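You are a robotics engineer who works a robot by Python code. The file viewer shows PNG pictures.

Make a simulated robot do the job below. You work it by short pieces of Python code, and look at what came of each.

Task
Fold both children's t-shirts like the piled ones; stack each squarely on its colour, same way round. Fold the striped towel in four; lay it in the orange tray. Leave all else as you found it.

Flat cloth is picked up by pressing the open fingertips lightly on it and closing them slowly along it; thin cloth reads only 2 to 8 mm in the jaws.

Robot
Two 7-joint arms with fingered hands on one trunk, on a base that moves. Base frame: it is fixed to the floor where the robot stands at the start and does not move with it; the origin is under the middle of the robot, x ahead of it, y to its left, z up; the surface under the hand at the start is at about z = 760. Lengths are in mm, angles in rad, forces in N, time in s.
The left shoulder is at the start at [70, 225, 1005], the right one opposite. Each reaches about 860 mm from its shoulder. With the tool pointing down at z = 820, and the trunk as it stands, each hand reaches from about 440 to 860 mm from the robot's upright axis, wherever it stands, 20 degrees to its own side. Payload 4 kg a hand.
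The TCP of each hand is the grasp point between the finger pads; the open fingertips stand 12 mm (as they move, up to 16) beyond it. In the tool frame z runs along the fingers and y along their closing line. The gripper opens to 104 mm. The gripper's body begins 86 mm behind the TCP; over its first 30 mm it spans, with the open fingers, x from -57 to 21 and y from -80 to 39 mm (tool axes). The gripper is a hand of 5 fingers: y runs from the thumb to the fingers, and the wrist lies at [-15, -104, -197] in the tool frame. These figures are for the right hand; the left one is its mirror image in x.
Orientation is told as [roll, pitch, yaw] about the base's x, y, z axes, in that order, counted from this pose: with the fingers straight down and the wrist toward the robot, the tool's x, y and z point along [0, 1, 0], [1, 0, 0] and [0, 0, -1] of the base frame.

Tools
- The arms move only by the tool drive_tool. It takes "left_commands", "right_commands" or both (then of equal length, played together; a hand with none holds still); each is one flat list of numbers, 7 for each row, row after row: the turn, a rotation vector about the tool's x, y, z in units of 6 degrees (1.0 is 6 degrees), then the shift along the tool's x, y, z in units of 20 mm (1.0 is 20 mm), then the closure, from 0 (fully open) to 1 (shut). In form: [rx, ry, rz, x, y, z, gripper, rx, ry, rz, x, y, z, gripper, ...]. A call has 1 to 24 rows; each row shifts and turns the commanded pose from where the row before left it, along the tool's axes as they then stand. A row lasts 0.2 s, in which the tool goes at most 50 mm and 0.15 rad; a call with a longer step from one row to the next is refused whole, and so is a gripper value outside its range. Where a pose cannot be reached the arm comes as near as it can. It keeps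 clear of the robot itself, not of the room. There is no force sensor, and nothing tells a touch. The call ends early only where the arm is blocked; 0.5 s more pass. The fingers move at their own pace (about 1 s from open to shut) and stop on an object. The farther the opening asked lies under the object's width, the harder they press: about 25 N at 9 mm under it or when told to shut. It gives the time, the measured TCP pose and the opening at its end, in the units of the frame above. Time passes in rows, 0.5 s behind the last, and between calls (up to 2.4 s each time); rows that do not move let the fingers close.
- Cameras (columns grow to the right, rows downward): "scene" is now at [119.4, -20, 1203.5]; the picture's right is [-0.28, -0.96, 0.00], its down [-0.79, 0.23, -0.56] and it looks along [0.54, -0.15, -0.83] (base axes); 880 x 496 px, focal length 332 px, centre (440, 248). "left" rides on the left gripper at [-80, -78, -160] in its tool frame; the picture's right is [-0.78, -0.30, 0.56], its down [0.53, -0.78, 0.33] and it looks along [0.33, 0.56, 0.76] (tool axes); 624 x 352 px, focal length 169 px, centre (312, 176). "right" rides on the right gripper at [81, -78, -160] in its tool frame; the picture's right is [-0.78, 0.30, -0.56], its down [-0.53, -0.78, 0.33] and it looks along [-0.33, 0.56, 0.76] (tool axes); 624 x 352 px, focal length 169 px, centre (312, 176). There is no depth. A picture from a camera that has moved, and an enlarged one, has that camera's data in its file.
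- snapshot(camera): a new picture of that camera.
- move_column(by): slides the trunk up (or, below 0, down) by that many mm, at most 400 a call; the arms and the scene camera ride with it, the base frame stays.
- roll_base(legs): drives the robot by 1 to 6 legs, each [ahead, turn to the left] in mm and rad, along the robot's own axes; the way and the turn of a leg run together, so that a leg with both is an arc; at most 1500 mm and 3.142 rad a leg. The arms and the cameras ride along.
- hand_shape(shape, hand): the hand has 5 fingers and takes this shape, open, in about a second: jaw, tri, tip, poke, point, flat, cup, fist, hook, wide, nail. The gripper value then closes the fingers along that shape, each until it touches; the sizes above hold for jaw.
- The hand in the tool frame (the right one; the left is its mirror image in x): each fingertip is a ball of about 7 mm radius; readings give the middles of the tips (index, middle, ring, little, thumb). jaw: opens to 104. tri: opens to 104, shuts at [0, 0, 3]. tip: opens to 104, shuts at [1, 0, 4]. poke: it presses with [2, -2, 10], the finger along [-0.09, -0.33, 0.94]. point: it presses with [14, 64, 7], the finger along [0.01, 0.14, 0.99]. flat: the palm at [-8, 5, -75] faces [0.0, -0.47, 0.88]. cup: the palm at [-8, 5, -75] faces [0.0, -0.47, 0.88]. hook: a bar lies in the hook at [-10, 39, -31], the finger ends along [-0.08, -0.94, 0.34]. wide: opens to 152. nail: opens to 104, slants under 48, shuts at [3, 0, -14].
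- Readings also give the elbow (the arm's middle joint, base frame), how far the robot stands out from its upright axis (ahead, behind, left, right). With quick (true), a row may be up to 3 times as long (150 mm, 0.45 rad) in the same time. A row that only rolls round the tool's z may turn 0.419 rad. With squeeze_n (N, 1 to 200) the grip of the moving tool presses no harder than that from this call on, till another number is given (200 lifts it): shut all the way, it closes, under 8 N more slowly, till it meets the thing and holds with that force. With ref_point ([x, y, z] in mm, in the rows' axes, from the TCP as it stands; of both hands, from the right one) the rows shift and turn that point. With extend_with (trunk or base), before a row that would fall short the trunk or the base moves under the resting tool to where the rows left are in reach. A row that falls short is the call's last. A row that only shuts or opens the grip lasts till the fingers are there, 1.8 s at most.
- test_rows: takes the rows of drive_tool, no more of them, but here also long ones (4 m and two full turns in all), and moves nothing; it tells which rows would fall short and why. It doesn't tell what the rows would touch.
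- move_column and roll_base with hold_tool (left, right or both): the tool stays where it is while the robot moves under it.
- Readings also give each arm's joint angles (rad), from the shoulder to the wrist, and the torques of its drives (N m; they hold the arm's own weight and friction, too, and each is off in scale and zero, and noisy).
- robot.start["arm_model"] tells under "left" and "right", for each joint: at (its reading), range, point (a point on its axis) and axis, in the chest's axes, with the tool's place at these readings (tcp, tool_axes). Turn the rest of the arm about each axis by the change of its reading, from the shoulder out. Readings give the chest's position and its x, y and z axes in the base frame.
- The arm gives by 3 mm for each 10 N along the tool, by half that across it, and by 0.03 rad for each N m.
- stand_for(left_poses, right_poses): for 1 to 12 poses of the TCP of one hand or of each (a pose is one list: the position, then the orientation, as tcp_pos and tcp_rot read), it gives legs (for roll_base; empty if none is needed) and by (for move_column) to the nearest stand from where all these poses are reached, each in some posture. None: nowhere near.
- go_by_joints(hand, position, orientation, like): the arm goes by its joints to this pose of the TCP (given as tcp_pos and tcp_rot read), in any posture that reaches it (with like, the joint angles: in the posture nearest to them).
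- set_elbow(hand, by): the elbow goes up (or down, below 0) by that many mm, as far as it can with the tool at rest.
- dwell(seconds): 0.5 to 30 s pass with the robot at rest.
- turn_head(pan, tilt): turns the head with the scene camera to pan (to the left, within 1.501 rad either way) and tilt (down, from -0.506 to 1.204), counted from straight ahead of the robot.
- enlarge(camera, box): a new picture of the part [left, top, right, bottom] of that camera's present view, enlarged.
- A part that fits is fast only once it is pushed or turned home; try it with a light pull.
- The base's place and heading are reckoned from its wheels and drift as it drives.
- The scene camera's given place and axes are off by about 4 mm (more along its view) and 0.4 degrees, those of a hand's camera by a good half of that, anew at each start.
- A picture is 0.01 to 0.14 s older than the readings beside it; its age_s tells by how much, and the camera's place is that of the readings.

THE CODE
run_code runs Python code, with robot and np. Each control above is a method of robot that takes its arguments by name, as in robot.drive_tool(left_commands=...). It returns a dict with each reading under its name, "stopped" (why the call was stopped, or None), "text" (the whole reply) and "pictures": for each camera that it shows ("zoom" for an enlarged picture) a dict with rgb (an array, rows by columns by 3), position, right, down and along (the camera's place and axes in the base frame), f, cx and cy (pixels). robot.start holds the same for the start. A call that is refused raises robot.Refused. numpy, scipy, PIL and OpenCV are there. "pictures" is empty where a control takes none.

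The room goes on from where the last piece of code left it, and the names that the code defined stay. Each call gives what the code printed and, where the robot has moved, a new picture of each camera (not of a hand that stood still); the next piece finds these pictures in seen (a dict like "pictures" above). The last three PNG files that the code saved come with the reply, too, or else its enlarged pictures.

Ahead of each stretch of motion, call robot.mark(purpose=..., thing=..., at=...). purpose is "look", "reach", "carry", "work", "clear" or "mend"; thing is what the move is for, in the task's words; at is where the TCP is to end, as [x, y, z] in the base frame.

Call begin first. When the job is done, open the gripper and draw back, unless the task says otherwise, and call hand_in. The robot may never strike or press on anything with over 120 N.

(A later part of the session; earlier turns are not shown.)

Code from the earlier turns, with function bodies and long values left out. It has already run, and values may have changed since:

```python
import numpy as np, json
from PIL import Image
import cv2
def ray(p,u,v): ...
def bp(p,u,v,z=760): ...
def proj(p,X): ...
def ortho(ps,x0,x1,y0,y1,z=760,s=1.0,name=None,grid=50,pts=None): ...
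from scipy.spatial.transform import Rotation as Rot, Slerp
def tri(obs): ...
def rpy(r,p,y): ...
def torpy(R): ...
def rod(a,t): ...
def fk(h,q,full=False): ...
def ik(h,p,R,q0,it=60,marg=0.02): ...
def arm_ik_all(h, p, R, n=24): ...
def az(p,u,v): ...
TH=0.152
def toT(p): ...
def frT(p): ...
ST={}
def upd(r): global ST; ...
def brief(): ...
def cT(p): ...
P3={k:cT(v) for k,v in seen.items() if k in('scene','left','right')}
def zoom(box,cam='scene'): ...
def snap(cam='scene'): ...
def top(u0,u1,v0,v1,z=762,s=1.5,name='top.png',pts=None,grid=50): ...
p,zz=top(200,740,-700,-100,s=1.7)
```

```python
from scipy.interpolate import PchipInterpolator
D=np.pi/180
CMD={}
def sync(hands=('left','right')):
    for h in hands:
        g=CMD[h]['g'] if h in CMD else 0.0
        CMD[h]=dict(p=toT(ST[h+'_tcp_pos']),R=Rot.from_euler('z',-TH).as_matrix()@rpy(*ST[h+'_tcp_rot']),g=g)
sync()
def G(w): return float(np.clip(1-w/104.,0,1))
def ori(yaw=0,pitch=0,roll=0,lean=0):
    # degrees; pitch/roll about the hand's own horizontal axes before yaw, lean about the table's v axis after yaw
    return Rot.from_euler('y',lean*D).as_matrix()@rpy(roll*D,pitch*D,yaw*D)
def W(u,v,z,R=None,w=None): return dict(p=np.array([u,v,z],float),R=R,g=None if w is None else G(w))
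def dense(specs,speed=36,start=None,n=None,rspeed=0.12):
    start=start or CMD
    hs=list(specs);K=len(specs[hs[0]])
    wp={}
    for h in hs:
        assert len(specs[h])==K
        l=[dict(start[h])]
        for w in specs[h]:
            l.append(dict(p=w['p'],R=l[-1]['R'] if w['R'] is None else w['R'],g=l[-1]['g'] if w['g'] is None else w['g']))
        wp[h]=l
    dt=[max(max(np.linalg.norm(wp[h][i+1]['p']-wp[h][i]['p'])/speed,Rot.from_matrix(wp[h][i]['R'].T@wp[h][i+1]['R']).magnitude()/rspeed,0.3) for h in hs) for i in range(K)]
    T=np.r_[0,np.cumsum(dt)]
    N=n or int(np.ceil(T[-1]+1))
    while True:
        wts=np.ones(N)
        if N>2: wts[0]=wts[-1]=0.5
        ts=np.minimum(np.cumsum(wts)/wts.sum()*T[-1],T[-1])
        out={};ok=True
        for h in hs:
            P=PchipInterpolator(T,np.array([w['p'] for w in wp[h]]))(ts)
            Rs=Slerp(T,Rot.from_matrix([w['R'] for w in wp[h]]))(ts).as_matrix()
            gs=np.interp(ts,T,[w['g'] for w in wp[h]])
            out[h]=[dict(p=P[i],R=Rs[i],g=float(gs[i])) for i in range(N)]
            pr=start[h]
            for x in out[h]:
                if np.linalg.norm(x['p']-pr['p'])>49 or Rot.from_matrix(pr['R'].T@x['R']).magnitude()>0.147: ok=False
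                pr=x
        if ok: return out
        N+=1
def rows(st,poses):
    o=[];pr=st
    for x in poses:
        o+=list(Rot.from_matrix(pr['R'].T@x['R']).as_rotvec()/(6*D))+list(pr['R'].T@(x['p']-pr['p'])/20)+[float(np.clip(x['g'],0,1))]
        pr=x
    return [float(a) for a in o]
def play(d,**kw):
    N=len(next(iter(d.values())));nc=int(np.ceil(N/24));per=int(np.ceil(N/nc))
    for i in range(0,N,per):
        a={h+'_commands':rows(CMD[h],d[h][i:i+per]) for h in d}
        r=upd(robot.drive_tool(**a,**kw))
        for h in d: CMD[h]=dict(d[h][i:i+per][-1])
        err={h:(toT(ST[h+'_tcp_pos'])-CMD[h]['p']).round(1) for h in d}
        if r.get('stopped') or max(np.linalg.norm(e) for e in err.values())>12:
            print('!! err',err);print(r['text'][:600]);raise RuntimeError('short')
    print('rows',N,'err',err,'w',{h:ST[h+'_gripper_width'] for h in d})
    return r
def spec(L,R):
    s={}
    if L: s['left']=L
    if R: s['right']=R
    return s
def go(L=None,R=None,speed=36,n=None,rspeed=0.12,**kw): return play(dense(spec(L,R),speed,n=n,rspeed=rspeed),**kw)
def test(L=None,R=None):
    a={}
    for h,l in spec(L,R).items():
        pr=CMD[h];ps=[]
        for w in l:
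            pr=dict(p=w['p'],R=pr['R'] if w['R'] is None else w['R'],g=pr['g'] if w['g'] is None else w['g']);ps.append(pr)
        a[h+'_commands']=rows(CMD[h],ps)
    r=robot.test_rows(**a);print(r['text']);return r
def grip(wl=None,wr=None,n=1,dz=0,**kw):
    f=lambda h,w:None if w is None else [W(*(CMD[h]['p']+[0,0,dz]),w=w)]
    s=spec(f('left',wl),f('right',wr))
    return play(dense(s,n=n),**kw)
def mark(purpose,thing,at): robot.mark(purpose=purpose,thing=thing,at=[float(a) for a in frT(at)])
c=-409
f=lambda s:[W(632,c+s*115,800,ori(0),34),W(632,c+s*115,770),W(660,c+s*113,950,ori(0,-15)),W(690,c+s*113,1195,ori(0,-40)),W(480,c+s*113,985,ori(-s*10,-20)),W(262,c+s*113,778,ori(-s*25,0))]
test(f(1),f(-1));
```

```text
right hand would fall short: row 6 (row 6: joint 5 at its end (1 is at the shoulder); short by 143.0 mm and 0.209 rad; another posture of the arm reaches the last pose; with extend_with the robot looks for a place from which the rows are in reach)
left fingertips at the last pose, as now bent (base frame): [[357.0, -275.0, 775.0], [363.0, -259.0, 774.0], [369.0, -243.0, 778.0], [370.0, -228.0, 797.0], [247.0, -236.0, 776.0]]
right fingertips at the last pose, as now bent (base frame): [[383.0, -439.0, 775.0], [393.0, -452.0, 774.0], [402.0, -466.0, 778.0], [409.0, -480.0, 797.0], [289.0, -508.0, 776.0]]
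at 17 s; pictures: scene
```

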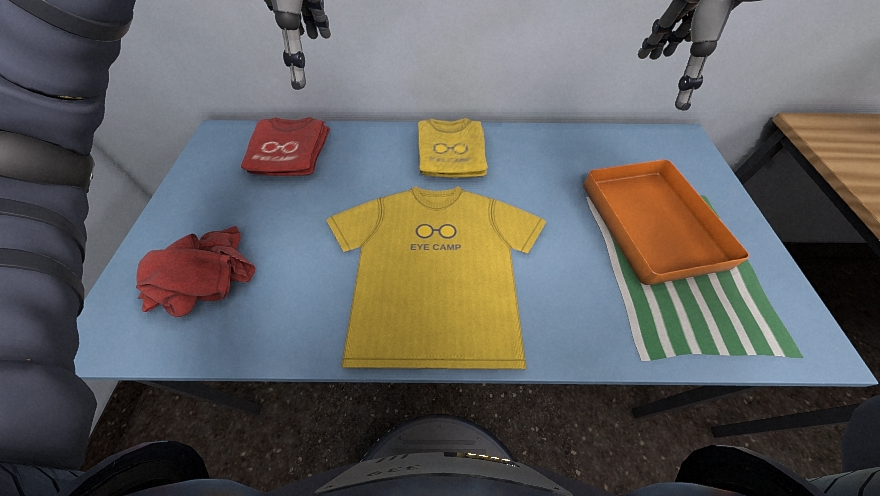

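```python
def toC(p,R):
    C=np.array(ST['chest axes']).T;Rz=Rot.from_euler('z',TH).as_matrix()
    return C.T@(frT(p)-np.array(ST['chest position'])),C.T@Rz@R
def frC(p):
    C=np.array(ST['chest axes']).T
    return toT(C@p+np.array(ST['chest position']))
pt=np.array([610,c-150,930.]);Rt=ori(0)
q,e,pts=ik('right',*toC(pt,Rt),[1.0,0.7,-0.7,1.5,1.0,-1.4,0.8]);print(q.round(2),e,frC(pts[3]).round())
mark("reach","yellow t-shirt",[632,c-115,770])
try:
    r=upd(robot.go_by_joints(hand='right',position=[float(a) for a in frT(pt)],orientation=[0,0,TH],like=[float(a) for a in q]))
    sync(['right']);brief()
except robot.Refused as ex: print(ex)
```

```text
[ 1.07  0.5  -0.98  1.56  0.63 -1.44  0.82] 0.012786289395171076 [ 298. -789. 1043.]
left T [ 497.2 -261.1 1177.4] rpyT [0. 0. 0.] w 103.7 elbowT [ 317.  -29. 1165.] q [1.482, 0.569, -0.778, 1.857, 1.033, -2.007, 0.918]
right T [ 610.  -559.3  929.9] rpyT [0.002 0.003 0.   ] w 103.7 elbowT [ 296. -786. 1038.] q [1.052, 0.487, -0.944, 1.56, 0.618, -1.447, 0.799]
t 21.5 base [23.7, -422.9, 0.155] chest [25.2, -421.4, 1176.4] head [0.002, 0.977]
at 21 s; pictures: scene, right
```

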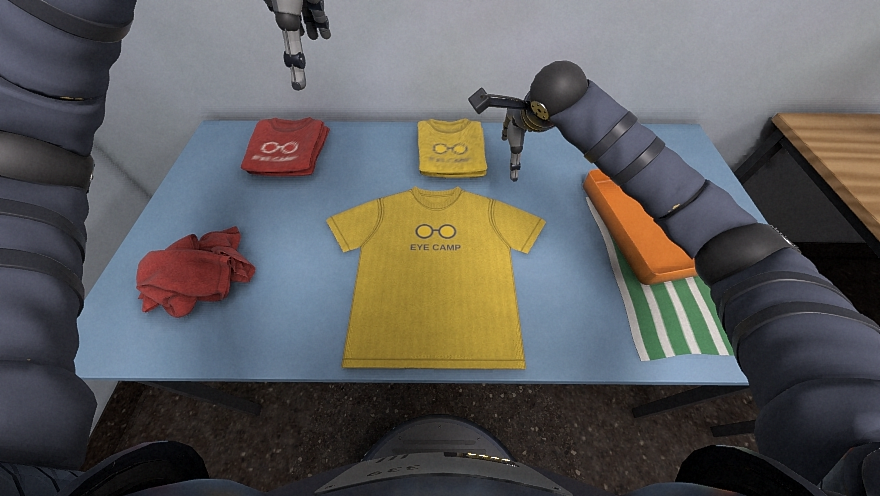

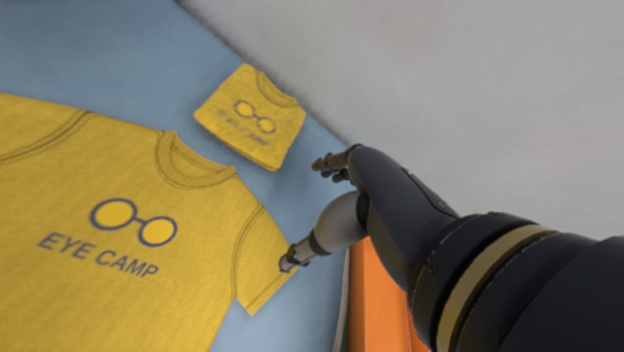

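```python
f=lambda s:[W(626,c+s*120,795,ori(0),38),W(626,c+s*120,770),W(660,c+s*118,950,ori(0,-15)),W(690,c+s*118,1195,ori(0,-40)),W(480,c+s*118,985,ori(-s*10,-20)),W(262,c+s*118,778,ori(-s*25,0))]
test(f(1),f(-1))
mark("reach","yellow t-shirt",[626,c+120,770])
go(f(1)[:1],f(-1)[:1],speed=42)
brief();print(ST['left_fingertips'],ST['right_fingertips'],ST['left_joint torques'],ST['right_joint torques'])
```

```text
every row is in reach
left fingertips at the last pose, as now bent (base frame): [[357.0, -270.0, 775.0], [362.0, -254.0, 774.0], [368.0, -238.0, 778.0], [369.0, -223.0, 797.0], [246.0, -232.0, 776.0]]
right fingertips at the last pose, as now bent (base frame): [[384.0, -444.0, 774.0], [394.0, -458.0, 773.0], [404.0, -472.0, 777.0], [410.0, -485.0, 796.0], [290.0, -514.0, 775.0]]
rows 11 err {'left': array([-0.5, -0.8,  0.4]), 'right': array([ 0.5, -0.5, -0.2])} w {'left': 38.4, 'right': 38.0}
left T [ 625.5 -289.8  795.4] rpyT [ 0.     0.002 -0.002] w 38.4 elbowT [ 296.  -64. 1026.] q [1.037, 0.466, -1.274, 1.326, 0.586, -1.073, 0.958]
right T [ 626.5 -529.5  794.8] rpyT [ 0.    -0.005  0.002] w 38.0 elbowT [ 284. -745.  987.] q [0.897, 0.356, -1.028, 1.302, 0.433, -1.159, 0.834]
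t 24.2 base [23.7, -422.9, 0.155] chest [25.1, -421.4, 1175.6] head [0.002, 0.977]
[[-6.7, 26.3, 4.5], [10.9, 26.3, 4.3], [26.4, 26.7, -0.5], [42.8, 27.9, -11.1], [-0.2, -27.0, 2.0]] [[6.5, 25.3, 3.2], [-10.5, 25.3, 3.5], [-26.9, 27.3, 0.1], [-42.0, 29.6, -11.4], [0.3, -27.3, 2.9]] [23.06, 1.56, 9.81, 3.65, -0.43, 0.36, -0.03] [20.67, 0.26, 6.0, 5.16, -0.49, 0.51, 0.17]
at 24 s; pictures: scene, right, left
```

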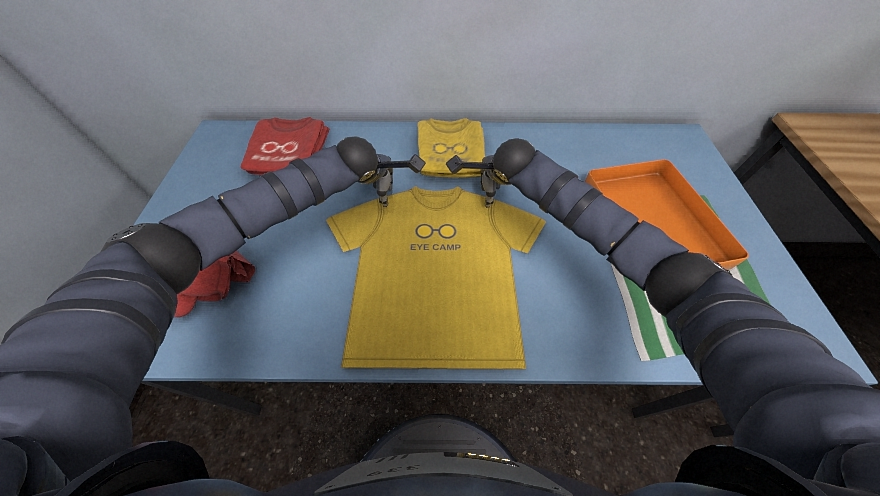

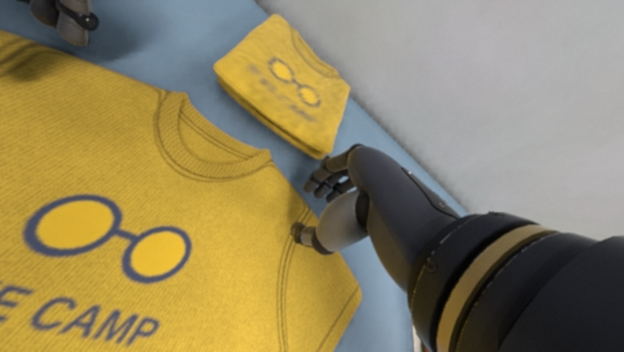

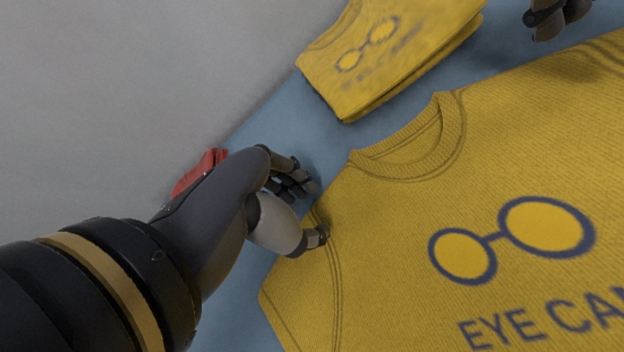

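```python
def cur(): return {k:cT(v) for k,v in seen.items() if k in('scene','left','right')}
C=cur()
def match_z(pa,pb,u0,u1,v0,v1,zs=np.arange(752,776,1.0)):
    best=[]
    for z in zs:
        a=cv2.cvtColor(ortho(pa,u0,u1,v0,v1,z=z,s=2,grid=0),cv2.COLOR_RGB2GRAY).astype(np.float32)
        b=cv2.cvtColor(ortho(pb,u0-8,u1+8,v0-8,v1+8,z=z,s=2,grid=0),cv2.COLOR_RGB2GRAY).astype(np.float32)
        m=cv2.matchTemplate(b,a,cv2.TM_CCOEFF_NORMED);_,mx,_,loc=cv2.minMaxLoc(m)
        best.append((z,round(mx,3),(loc[1]-16)/2,(loc[0]-16)/2))
    return best
print(match_z(C['left'],C['right'],510,575,-465,-355,np.arange(756,770,1.0)))
print(match_z(C['left'],zz,510,575,-465,-355,[762,764]))
a=ortho(C['left'],520,720,-420,-220,z=763,s=2.5,name='a.png');b=ortho(C['right'],520,720,-620,-420,z=763,s=2.5,name='b.png')
def side(names,out='s.png'):
    ims=[Image.open(n).convert('RGB') for n in names]
    I=Image.new('RGB',(sum(i.width for i in ims),max(i.height for i in ims)));x=0
    for i in ims: I.paste(i,(x,0));x+=i.width
    I.save(out)
import os
side(['a.png','b.png']);os.remove('a.png');os.remove('b.png')
```

```text
[(np.float64(756.0), 0.738, -2.5, -5.5), (np.float64(757.0), 0.725, -2.5, -5.0), (np.float64(758.0), 0.711, -2.5, -4.5), (np.float64(759.0), 0.698, -2.5, -4.5), (np.float64(760.0), 0.687, -2.5, -4.0), (np.float64(761.0), 0.674, -2.5, -3.5), (np.float64(762.0), 0.661, -2.5, -3.0), (np.float64(763.0), 0.647, -2.5, -2.5), (np.float64(764.0), 0.632, -2.5, -2.0), (np.float64(765.0), 0.617, -2.5, -1.5), (np.float64(766.0), 0.602, -2.5, -1.0), (np.float64(767.0), 0.59, -2.5, -1.0), (np.float64(768.0), 0.575, -2.5, -0.5), (np.float64(769.0), 0.56, -2.5, 0.0)]
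[(762, 0.726, -3.5, 1.0), (764, 0.732, -1.5, 1.5)]
at 24 s; pictures: s.png
```

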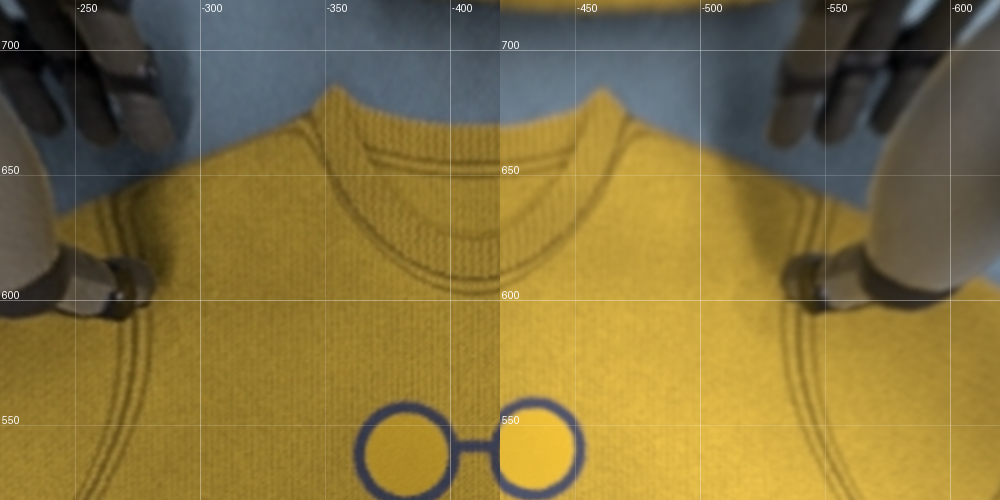

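```python
go([W(625,c+120,771)],[W(624,c-120,771)],n=3)
brief();print(ST['left_fingertips'],ST['right_fingertips'],ST['left_joint torques'],ST['right_joint torques'])
```

```text
rows 3 err {'left': array([-0.7, -0.9,  2.1]), 'right': array([ 0.1, -0.6,  2. ])} w {'left': 38.2, 'right': 37.8}
left T [ 624.3 -289.9  773.1] rpyT [-0.002  0.    -0.002] w 38.2 elbowT [ 292.  -69. 1017.] q [1.002, 0.45, -1.279, 1.283, 0.557, -1.026, 0.965]
right T [ 624.1 -529.6  773. ] rpyT [ 0.    -0.005  0.002] w 37.8 elbowT [ 280. -743.  983.] q [0.88, 0.351, -1.058, 1.265, 0.419, -1.105, 0.857]
t 25.3 base [23.7, -422.9, 0.155] chest [24.4, -421.5, 1176.4] head [0.002, 0.977]
[[-6.7, 26.3, 4.5], [10.9, 26.3, 4.3], [26.4, 26.7, -0.5], [42.8, 27.9, -11.1], [-0.3, -25.6, 2.9]] [[6.1, 25.8, 3.7], [-10.5, 25.3, 3.5], [-26.9, 27.3, 0.1], [-42.0, 29.6, -11.4], [-0.4, -25.1, 2.9]] [21.39, 1.54, 8.3, 3.2, -0.19, 0.14, -0.13] [18.42, 0.04, 4.45, 3.8, -0.3, 0.21, 0.13]
at 25 s; pictures: scene, right, left
```

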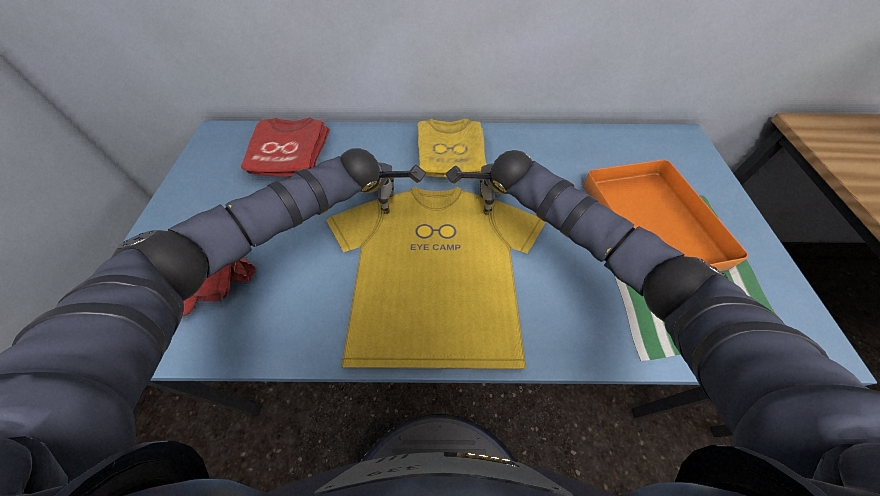

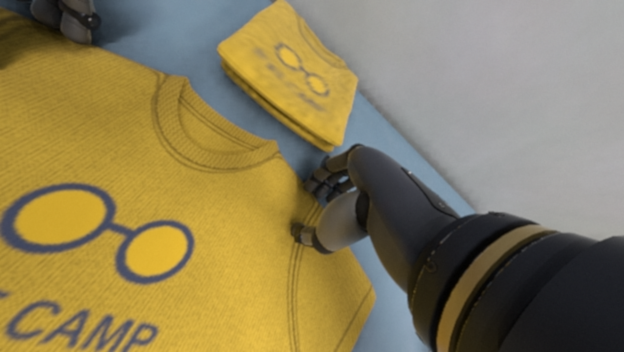

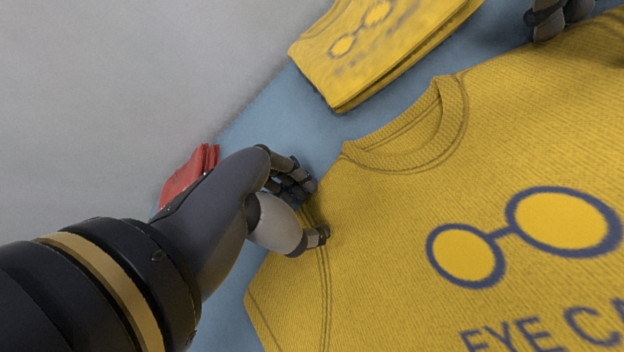

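```python
mark("work","yellow t-shirt",[625,c+120,771])
grip(0,0,n=6)
brief();print(ST['left_fingertips'],ST['right_fingertips'],ST['left_joint torques'],ST['right_joint torques'])
def hz():
    a=robot.enlarge(camera='left',box=[240,130,400,290])['pictures']['zoom']['rgb']
    b=robot.enlarge(camera='right',box=[224,130,384,290])['pictures']['zoom']['rgb']
    Image.fromarray(np.concatenate([a,b],1).astype(np.uint8)).save('hz.png')
hz()
```

```text
rows 6 err {'left': array([-0.7, -0.8,  1.4]), 'right': array([-0.1, -0.4,  1.1])} w {'left': 9.3, 'right': 8.9}
left T [ 624.3 -289.8  772.4] rpyT [-0.002  0.     0.   ] w 9.3 elbowT [ 292.  -69. 1016.] q [1.002, 0.45, -1.279, 1.283, 0.555, -1.026, 0.967]
right T [ 623.9 -529.4  772.1] rpyT [ 0.002 -0.007  0.002] w 8.9 elbowT [ 280. -743.  982.] q [0.878, 0.353, -1.058, 1.267, 0.415, -1.103, 0.859]
t 27.2 base [23.7, -422.9, 0.155] chest [24.7, -421.4, 1176.3] head [0.002, 0.977]
[[-5.7, 12.6, 2.4], [11.0, 8.6, 2.3], [27.0, 7.6, -0.6], [42.5, 10.6, -12.1], [-1.7, -1.9, -0.9]] [[6.2, 12.5, 3.8], [-11.5, 8.9, 2.4], [-27.1, 7.9, -1.2], [-43.3, 11.0, -11.5], [0.8, 0.9, -2.3]] [22.16, 1.37, 8.64, 3.05, -0.28, 0.26, -0.11] [19.15, 0.42, 4.65, 3.85, -0.42, 0.23, 0.09]
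at 28 s; pictures: scene, right, left, hz.png
```

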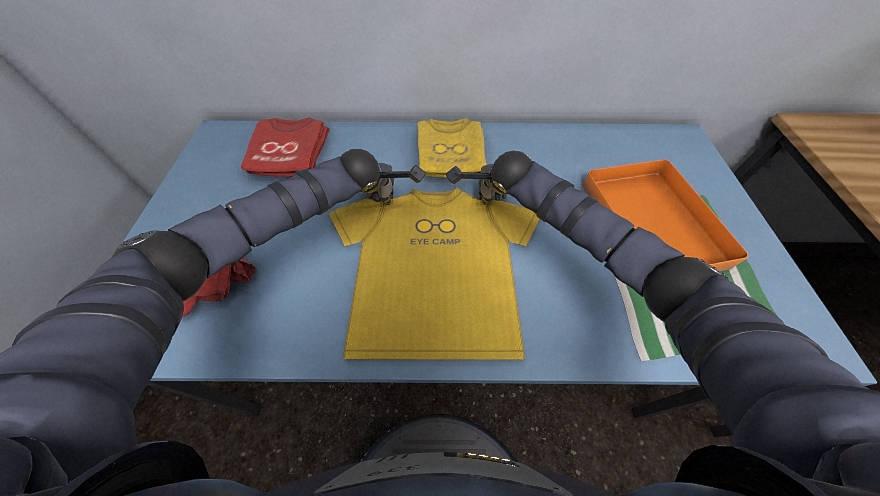

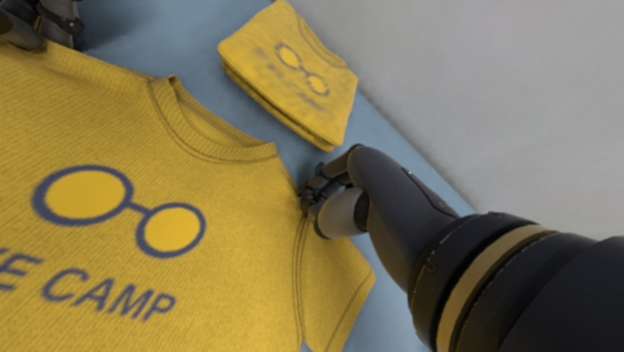

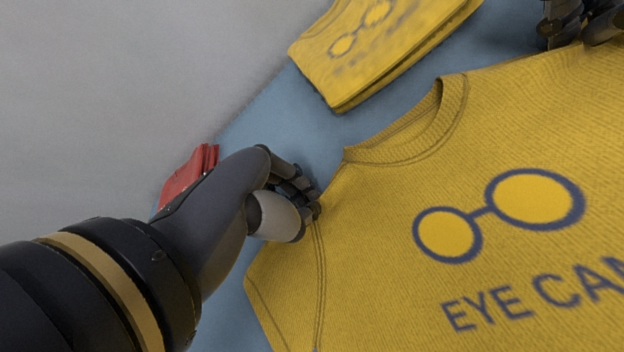

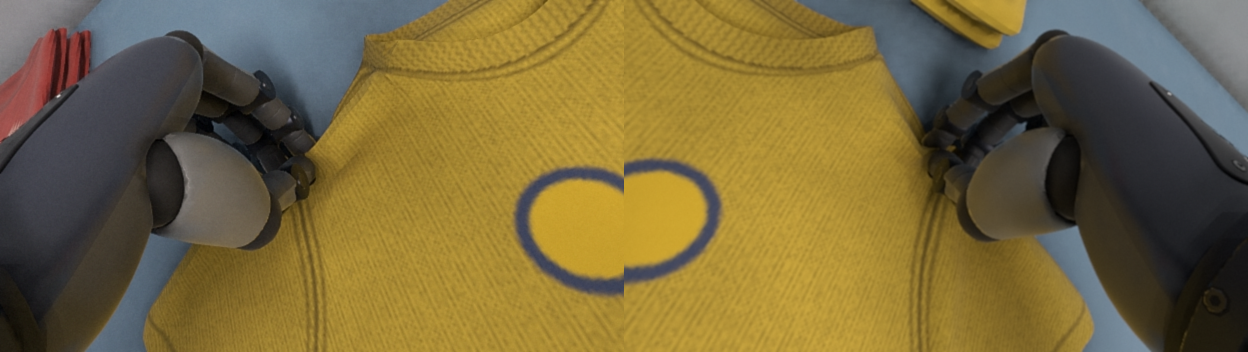

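```python
mark("work","yellow t-shirt",[690,c+118,1200])
go([W(640,c+119,880,ori(0,-10))],[W(640,c-119,880,ori(0,-10))],speed=28)
hz()
```

```text
rows 5 err {'left': array([ 0.2, -0.6,  0.4]), 'right': array([-0.1, -1.1, -0.2])} w {'left': 0.6, 'right': 6.1}
at 30 s; pictures: scene, right, left, hz.png
```

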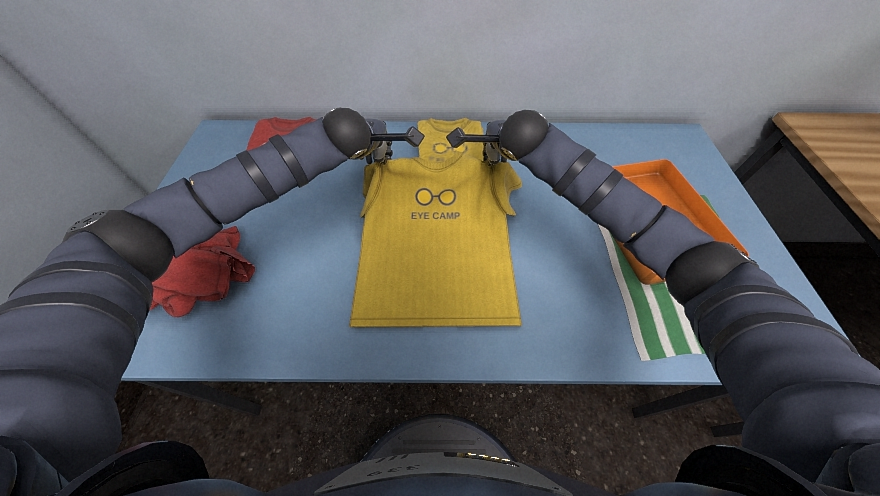

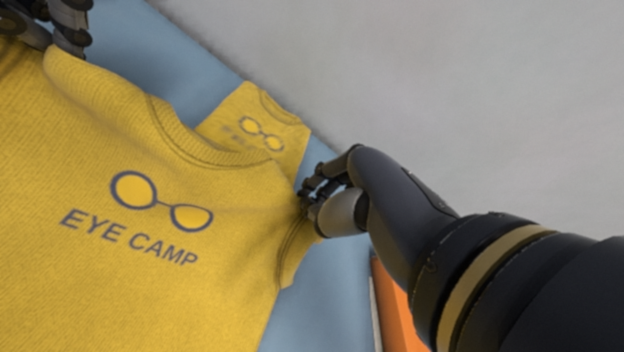

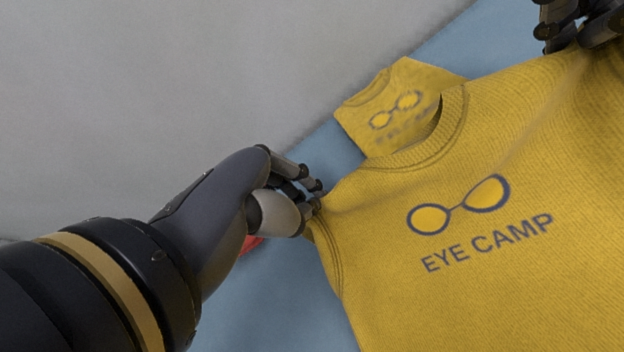

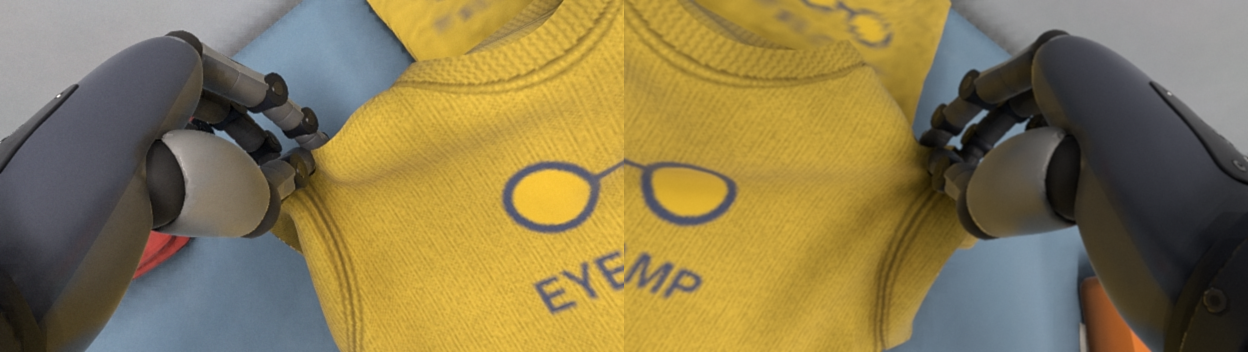

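```python
go([W(665,c+119,1030,ori(0,-20)),W(688,c+119,1185,ori(0,-30))],[W(665,c-119,1030,ori(0,-20)),W(688,c-119,1185,ori(0,-30))],speed=30)
print(ST['left_fingertips'],ST['right_fingertips'])
zz=zoom([300,0,580,230])
```

```text
rows 12 err {'left': array([ 0.2, -0.1,  0.3]), 'right': array([-1.2,  0.1,  0.2])} w {'left': 0.6, 'right': 6.1}
[[-3.5, 13.1, 5.0], [11.1, 4.9, 3.2], [26.9, 1.9, -0.2], [41.9, 4.3, -10.8], [-2.4, 4.5, -2.2]] [[10.3, 11.8, 4.2], [-11.1, 7.3, 2.0], [-26.9, 5.2, 0.1], [-42.6, 6.8, -12.0], [2.3, 2.5, -1.6]]
at 34 s; pictures: scene, right, left, 040_zoom.png
```

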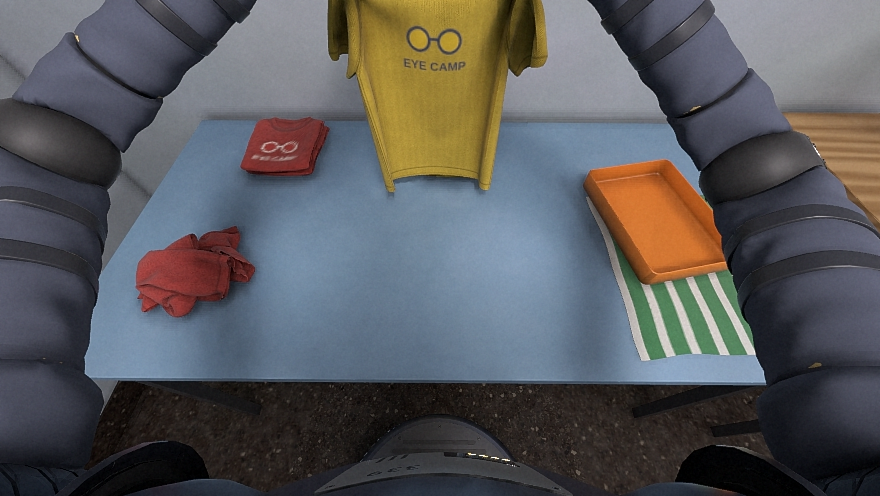

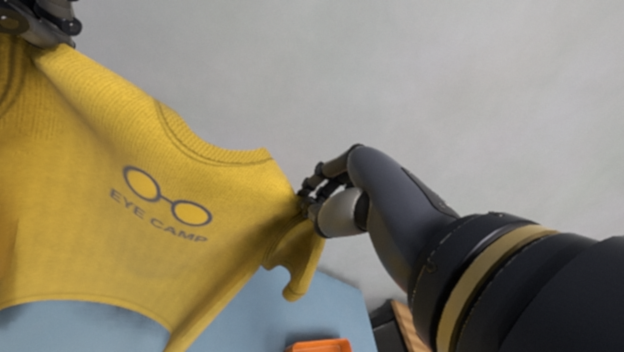

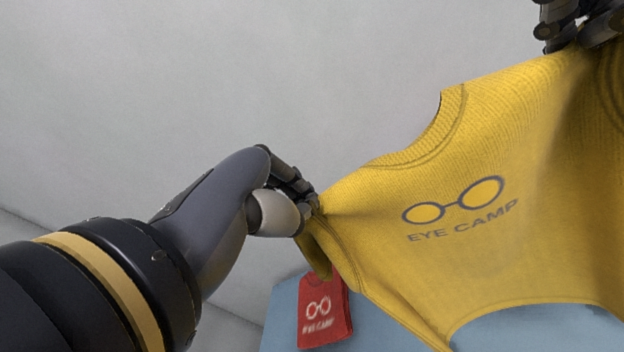

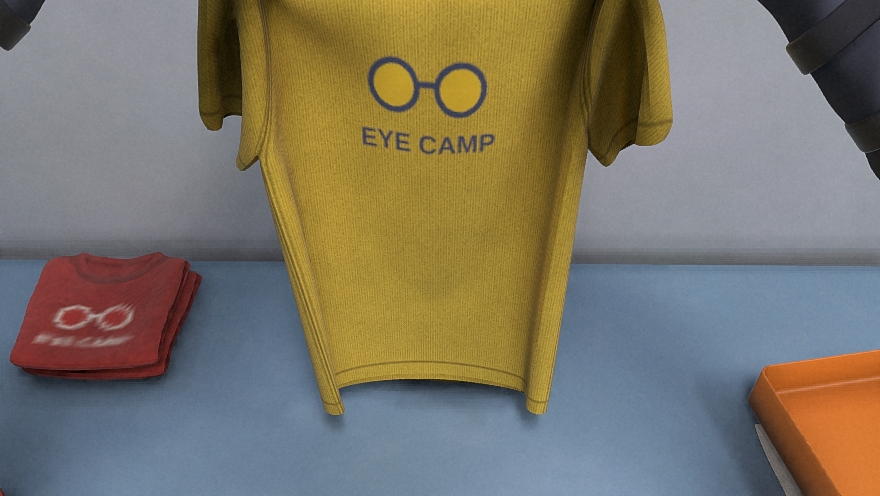

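```python
f=lambda s:[W(490,c+s*120,985,ori(-s*8,-22)),W(290,c+s*121,795,ori(-s*20,-5))]
test(f(1),f(-1))
mark("work","yellow t-shirt",[280,c+121,778])
go(f(1),f(-1),speed=28)
brief()
p,zz=top(200,740,-700,-100,s=1.5)
```

```text
every row is in reach
left fingertips at the last pose, as now bent (base frame): [[342.0, -246.0, 792.0], [337.0, -231.0, 793.0], [337.0, -215.0, 796.0], [341.0, -200.0, 808.0], [334.0, -244.0, 798.0]]
right fingertips at the last pose, as now bent (base frame): [[373.0, -466.0, 791.0], [380.0, -486.0, 793.0], [385.0, -501.0, 795.0], [393.0, -515.0, 807.0], [368.0, -478.0, 796.0]]
rows 21 err {'left': array([-1.2,  0.1,  0.8]), 'right': array([ 0.2,  0.1, -1.4])} w {'left': 0.6, 'right': 6.1}
left T [ 288.8 -287.9  795.8] rpyT [-0.003 -0.082 -0.349] w 0.6 elbowT [ 143.   74. 1021.] q [0.616, 1.014, -1.522, 2.48, -0.033, -1.232, 1.285]
right T [ 290.2 -529.9  793.6] rpyT [-0.002 -0.091  0.345] w 6.1 elbowT [ 122. -890.  973.] q [0.4, 0.89, -1.302, 2.456, -0.058, -1.307, 1.14]
t 40.5 base [23.7, -422.9, 0.155] chest [25.3, -421.4, 1176.2] head [0.002, 0.977]
at 41 s; pictures: scene, right, left, top.png
```

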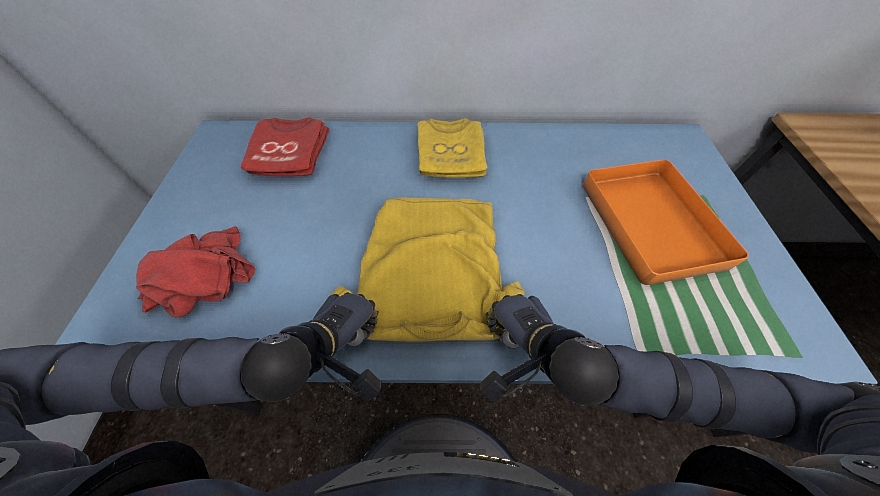

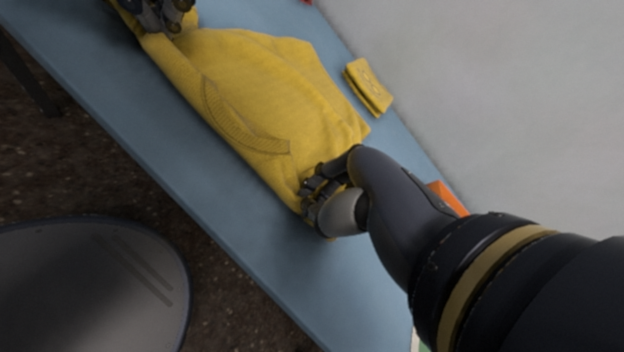

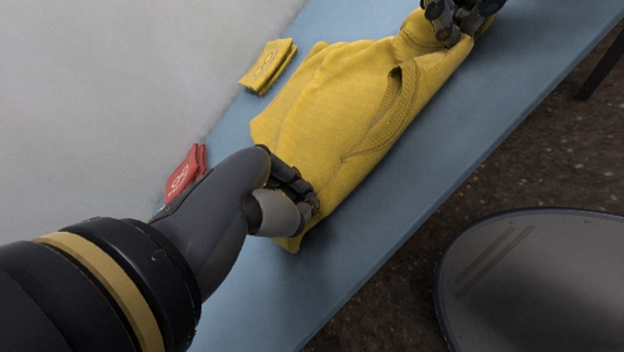

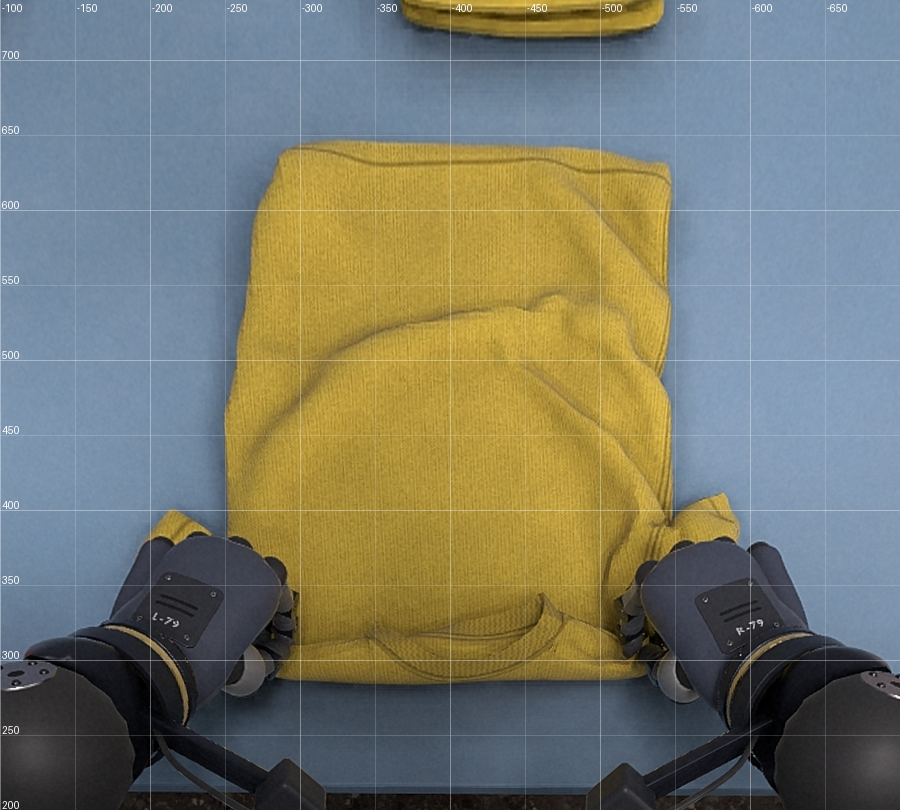

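```python
mark("clear","yellow t-shirt",[330,c+230,930])
f=lambda s:[W(278,c+s*124,782,ori(-s*20,-5))]
go(f(1),f(-1),n=2)
f=lambda s:[W(272,c+s*126,786,w=40),W(268,c+s*135,830,w=50),W(350,c+s*250,930,ori(-s*25,0),45)]
go(f(1),f(-1),speed=30)
p,zz=top(200,740,-700,-100,s=1.6)
```

```text
rows 2 err {'left': array([-0.9,  0. ,  1.1]), 'right': array([ 0. , -0.4, -0.2])} w {'left': 0.6, 'right': 6.1}
!! err {'left': array([ -79.4, -122.8, -138.1]), 'right': array([ -78.9,  121.3, -132.8])}
t: 42.9
left_tcp_pos: [310.2, -237.6, 791.9]
left_tcp_rot: [0.0, -0.091, -0.197]
left_gripper_width: 48.1
left_shape: jaw
left_fingertips: [[-5.9, 31.3, 4.3], [11.6, 31.0, 3.2], [27.3, 31.1, 0.1], [43.5, 33.8, -11.8], [0.2, -32.2, 2.9]]
left_joint angles: [0.588, 1.047, -1.573, 2.512, -0.124, -1.232, 1.323]
left_joint torques: [7.87, 3.99, 5.76, 5.94, -0.49, 0.11, -0.13]
left_elbow: [119.0, 99.0, 1023.0]
left hand out of reach, approached as far as the arm can: row 2 (row 2: joint 4 at its end (1 is at the shoulder); short by 28.0 mm and 0.0 rad)
right_tcp_pos: [349.4, -490.4, 797.2]
right_tcp
Traceback (most recent call last):
  File "code21", line 6, in <module>
    go(f(1),f(-1),speed=30)
    ~~^^^^^^^^^^^^^^^^^^^^^
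  File "code12", line 66, in go
    def go(L=None,R=None,speed=36,n=None,rspeed=0.12,**kw): return play(dense(spec(L,R),speed,n=n,rspeed=rspeed),**kw)
                                                                   ~~~~^^^^^^^^^^^^^^^^^^^^^^^^^^^^^^^^^^^^^^^^^^^^^^^
  File "code12", line 58, in play
    print('!! err',err);print(r['text'][:600]);raise RuntimeError('short')
                                               ^^^^^^^^^^^^^^^^^^^^^^^^^^^
RuntimeError: short
at 43 s; pictures: scene, right, left
```

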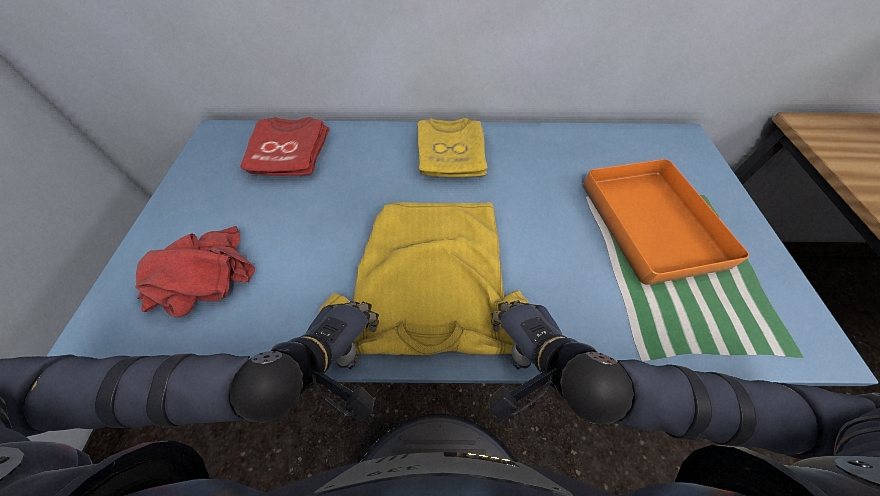

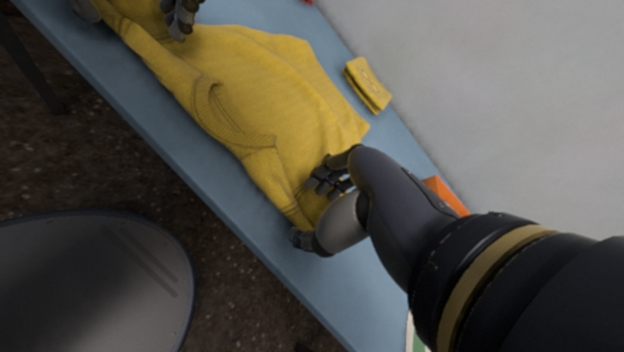

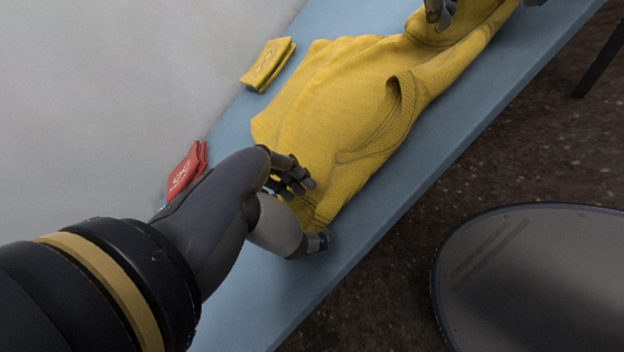

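```python
def go(L=None,R=None,speed=36,n=None,rspeed=0.12,force=False,**kw):
    d=dense(spec(L,R),speed,n=n,rspeed=rspeed)
    N=len(next(iter(d.values())));idx=np.unique(np.round(np.linspace(0,N-1,min(N,24))).astype(int))
    t=robot.test_rows(**{h+'_commands':rows(CMD[h],[d[h][i] for i in idx]) for h in d})['text']
    if 'every row is in reach' not in t and not force:
        raise RuntimeError('not moved: '+t.split('fingertips')[0])
    return play(d,**kw)
_play=play
def play(d,**kw):
    try: return _play(d,**kw)
    except RuntimeError:
        sync(list(d))
        for h in d: CMD[h]['g']=CMD[h]['g'] if ST[h+'_gripper_width']<15 else G(ST[h+'_gripper_width'])
        raise
sync()
for h in CMD: CMD[h]['g']=G(48)
f=lambda s:[W(300,c+s*140,830),W(470,c+s*240,930,ori(-s*25,0),45)]
mark("clear","yellow t-shirt",[470,c+240,930])
go(f(1),f(-1),speed=38)
p,zz=top(200,740,-700,-100,s=1.6)
```

```text
Traceback (most recent call last):
  File "code22", line 20, in <module>
    go(f(1),f(-1),speed=38)
    ~~^^^^^^^^^^^^^^^^^^^^^
  File "code22", line 7, in go
    raise RuntimeError('not moved: '+t.split('fingertips')[0])
RuntimeError: not moved: left hand would fall short: row 1, 2 (row 1: joint 4 at its end (1 is at the shoulder); short by 14.0 mm and 0.0 rad; another posture of the arm reaches the last pose; with extend_with the robot looks for a place from which the rows are in reach)
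right hand would fall short: row 1, 2 (row 1: joint 4 at its end (1 is at the shoulder); short by 9.0 mm and 0.0 rad; another posture of the arm reaches the last pose; with extend_with the robot looks for a place from which the rows are in reach)
left
at 43 s; pictures: scene
```

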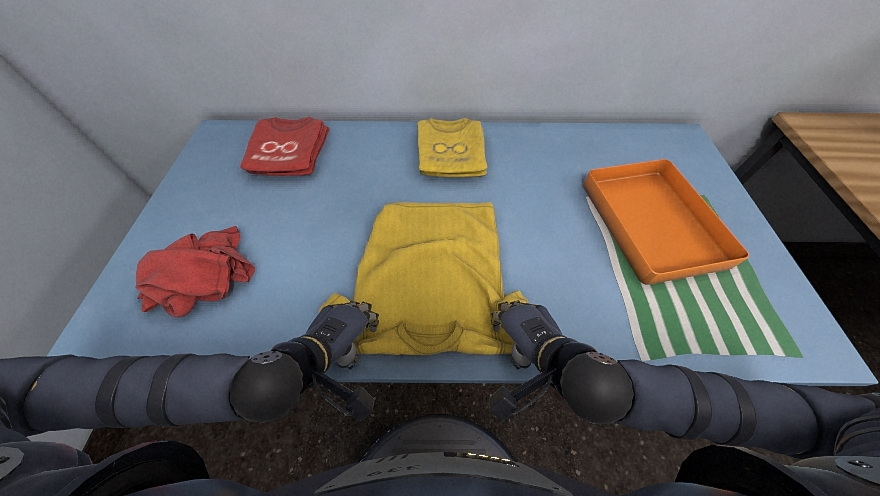

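```python
f=lambda s:[W(315,c+s*135,822,ori(-s*27,0)),W(480,c+s*250,930,ori(-s*35,0),45)]
go(f(1),f(-1),speed=38)
p,zz=top(200,740,-700,-100,s=1.6)
```

```text
rows 9 err {'left': array([ 0.7, -0.7, -0.2]), 'right': array([0.3, 0.6, 0.3])} w {'left': 45.8, 'right': 45.4}
at 45 s; pictures: scene, right, left, top.png
```

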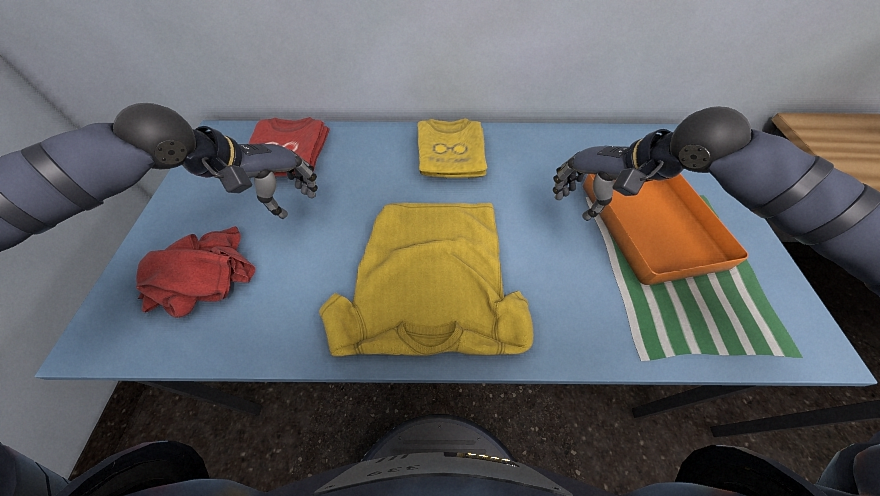

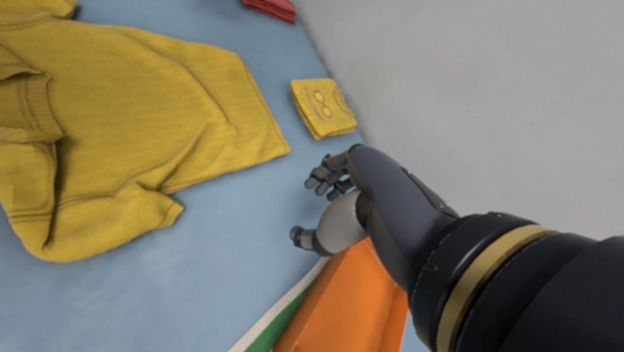

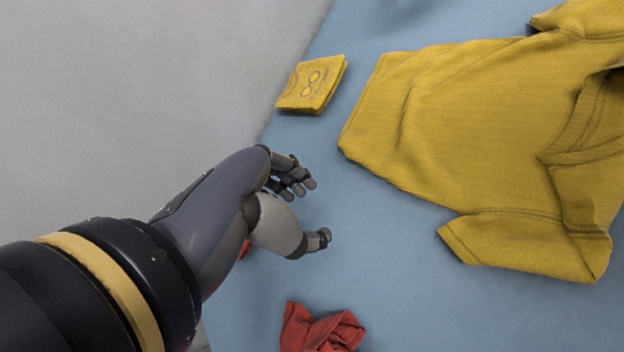

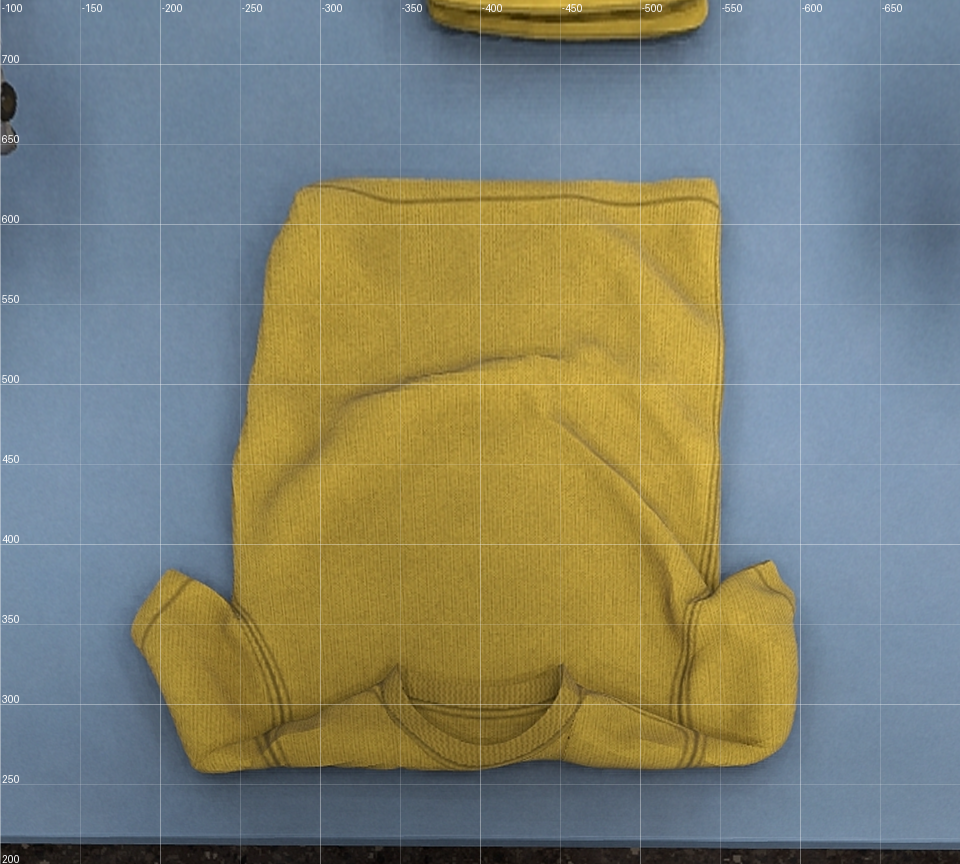

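```python
C=cur()
def zoomat(cam,X,half,pic=None):
    pic=pic or snap(cam)
    uv,a=proj(pic,X);h,w=pic['rgb'].shape[:2]
    r=half*pic['f']/a
    return zoom([max(0,uv[0]-r*w/h),max(0,uv[1]-r),min(w,uv[0]+r*w/h),min(h,uv[1]+r)],cam)
za=zoomat('left',[580,-280,765],70,C['left']);zb=zoomat('right',[580,-540,765],70,C['right']);zc=zoomat('scene',[560,-410,765],90,C['scene'])
```

```text
at 45 s; pictures: 057_zoom.png, 058_zoom.png, 059_zoom.png
```

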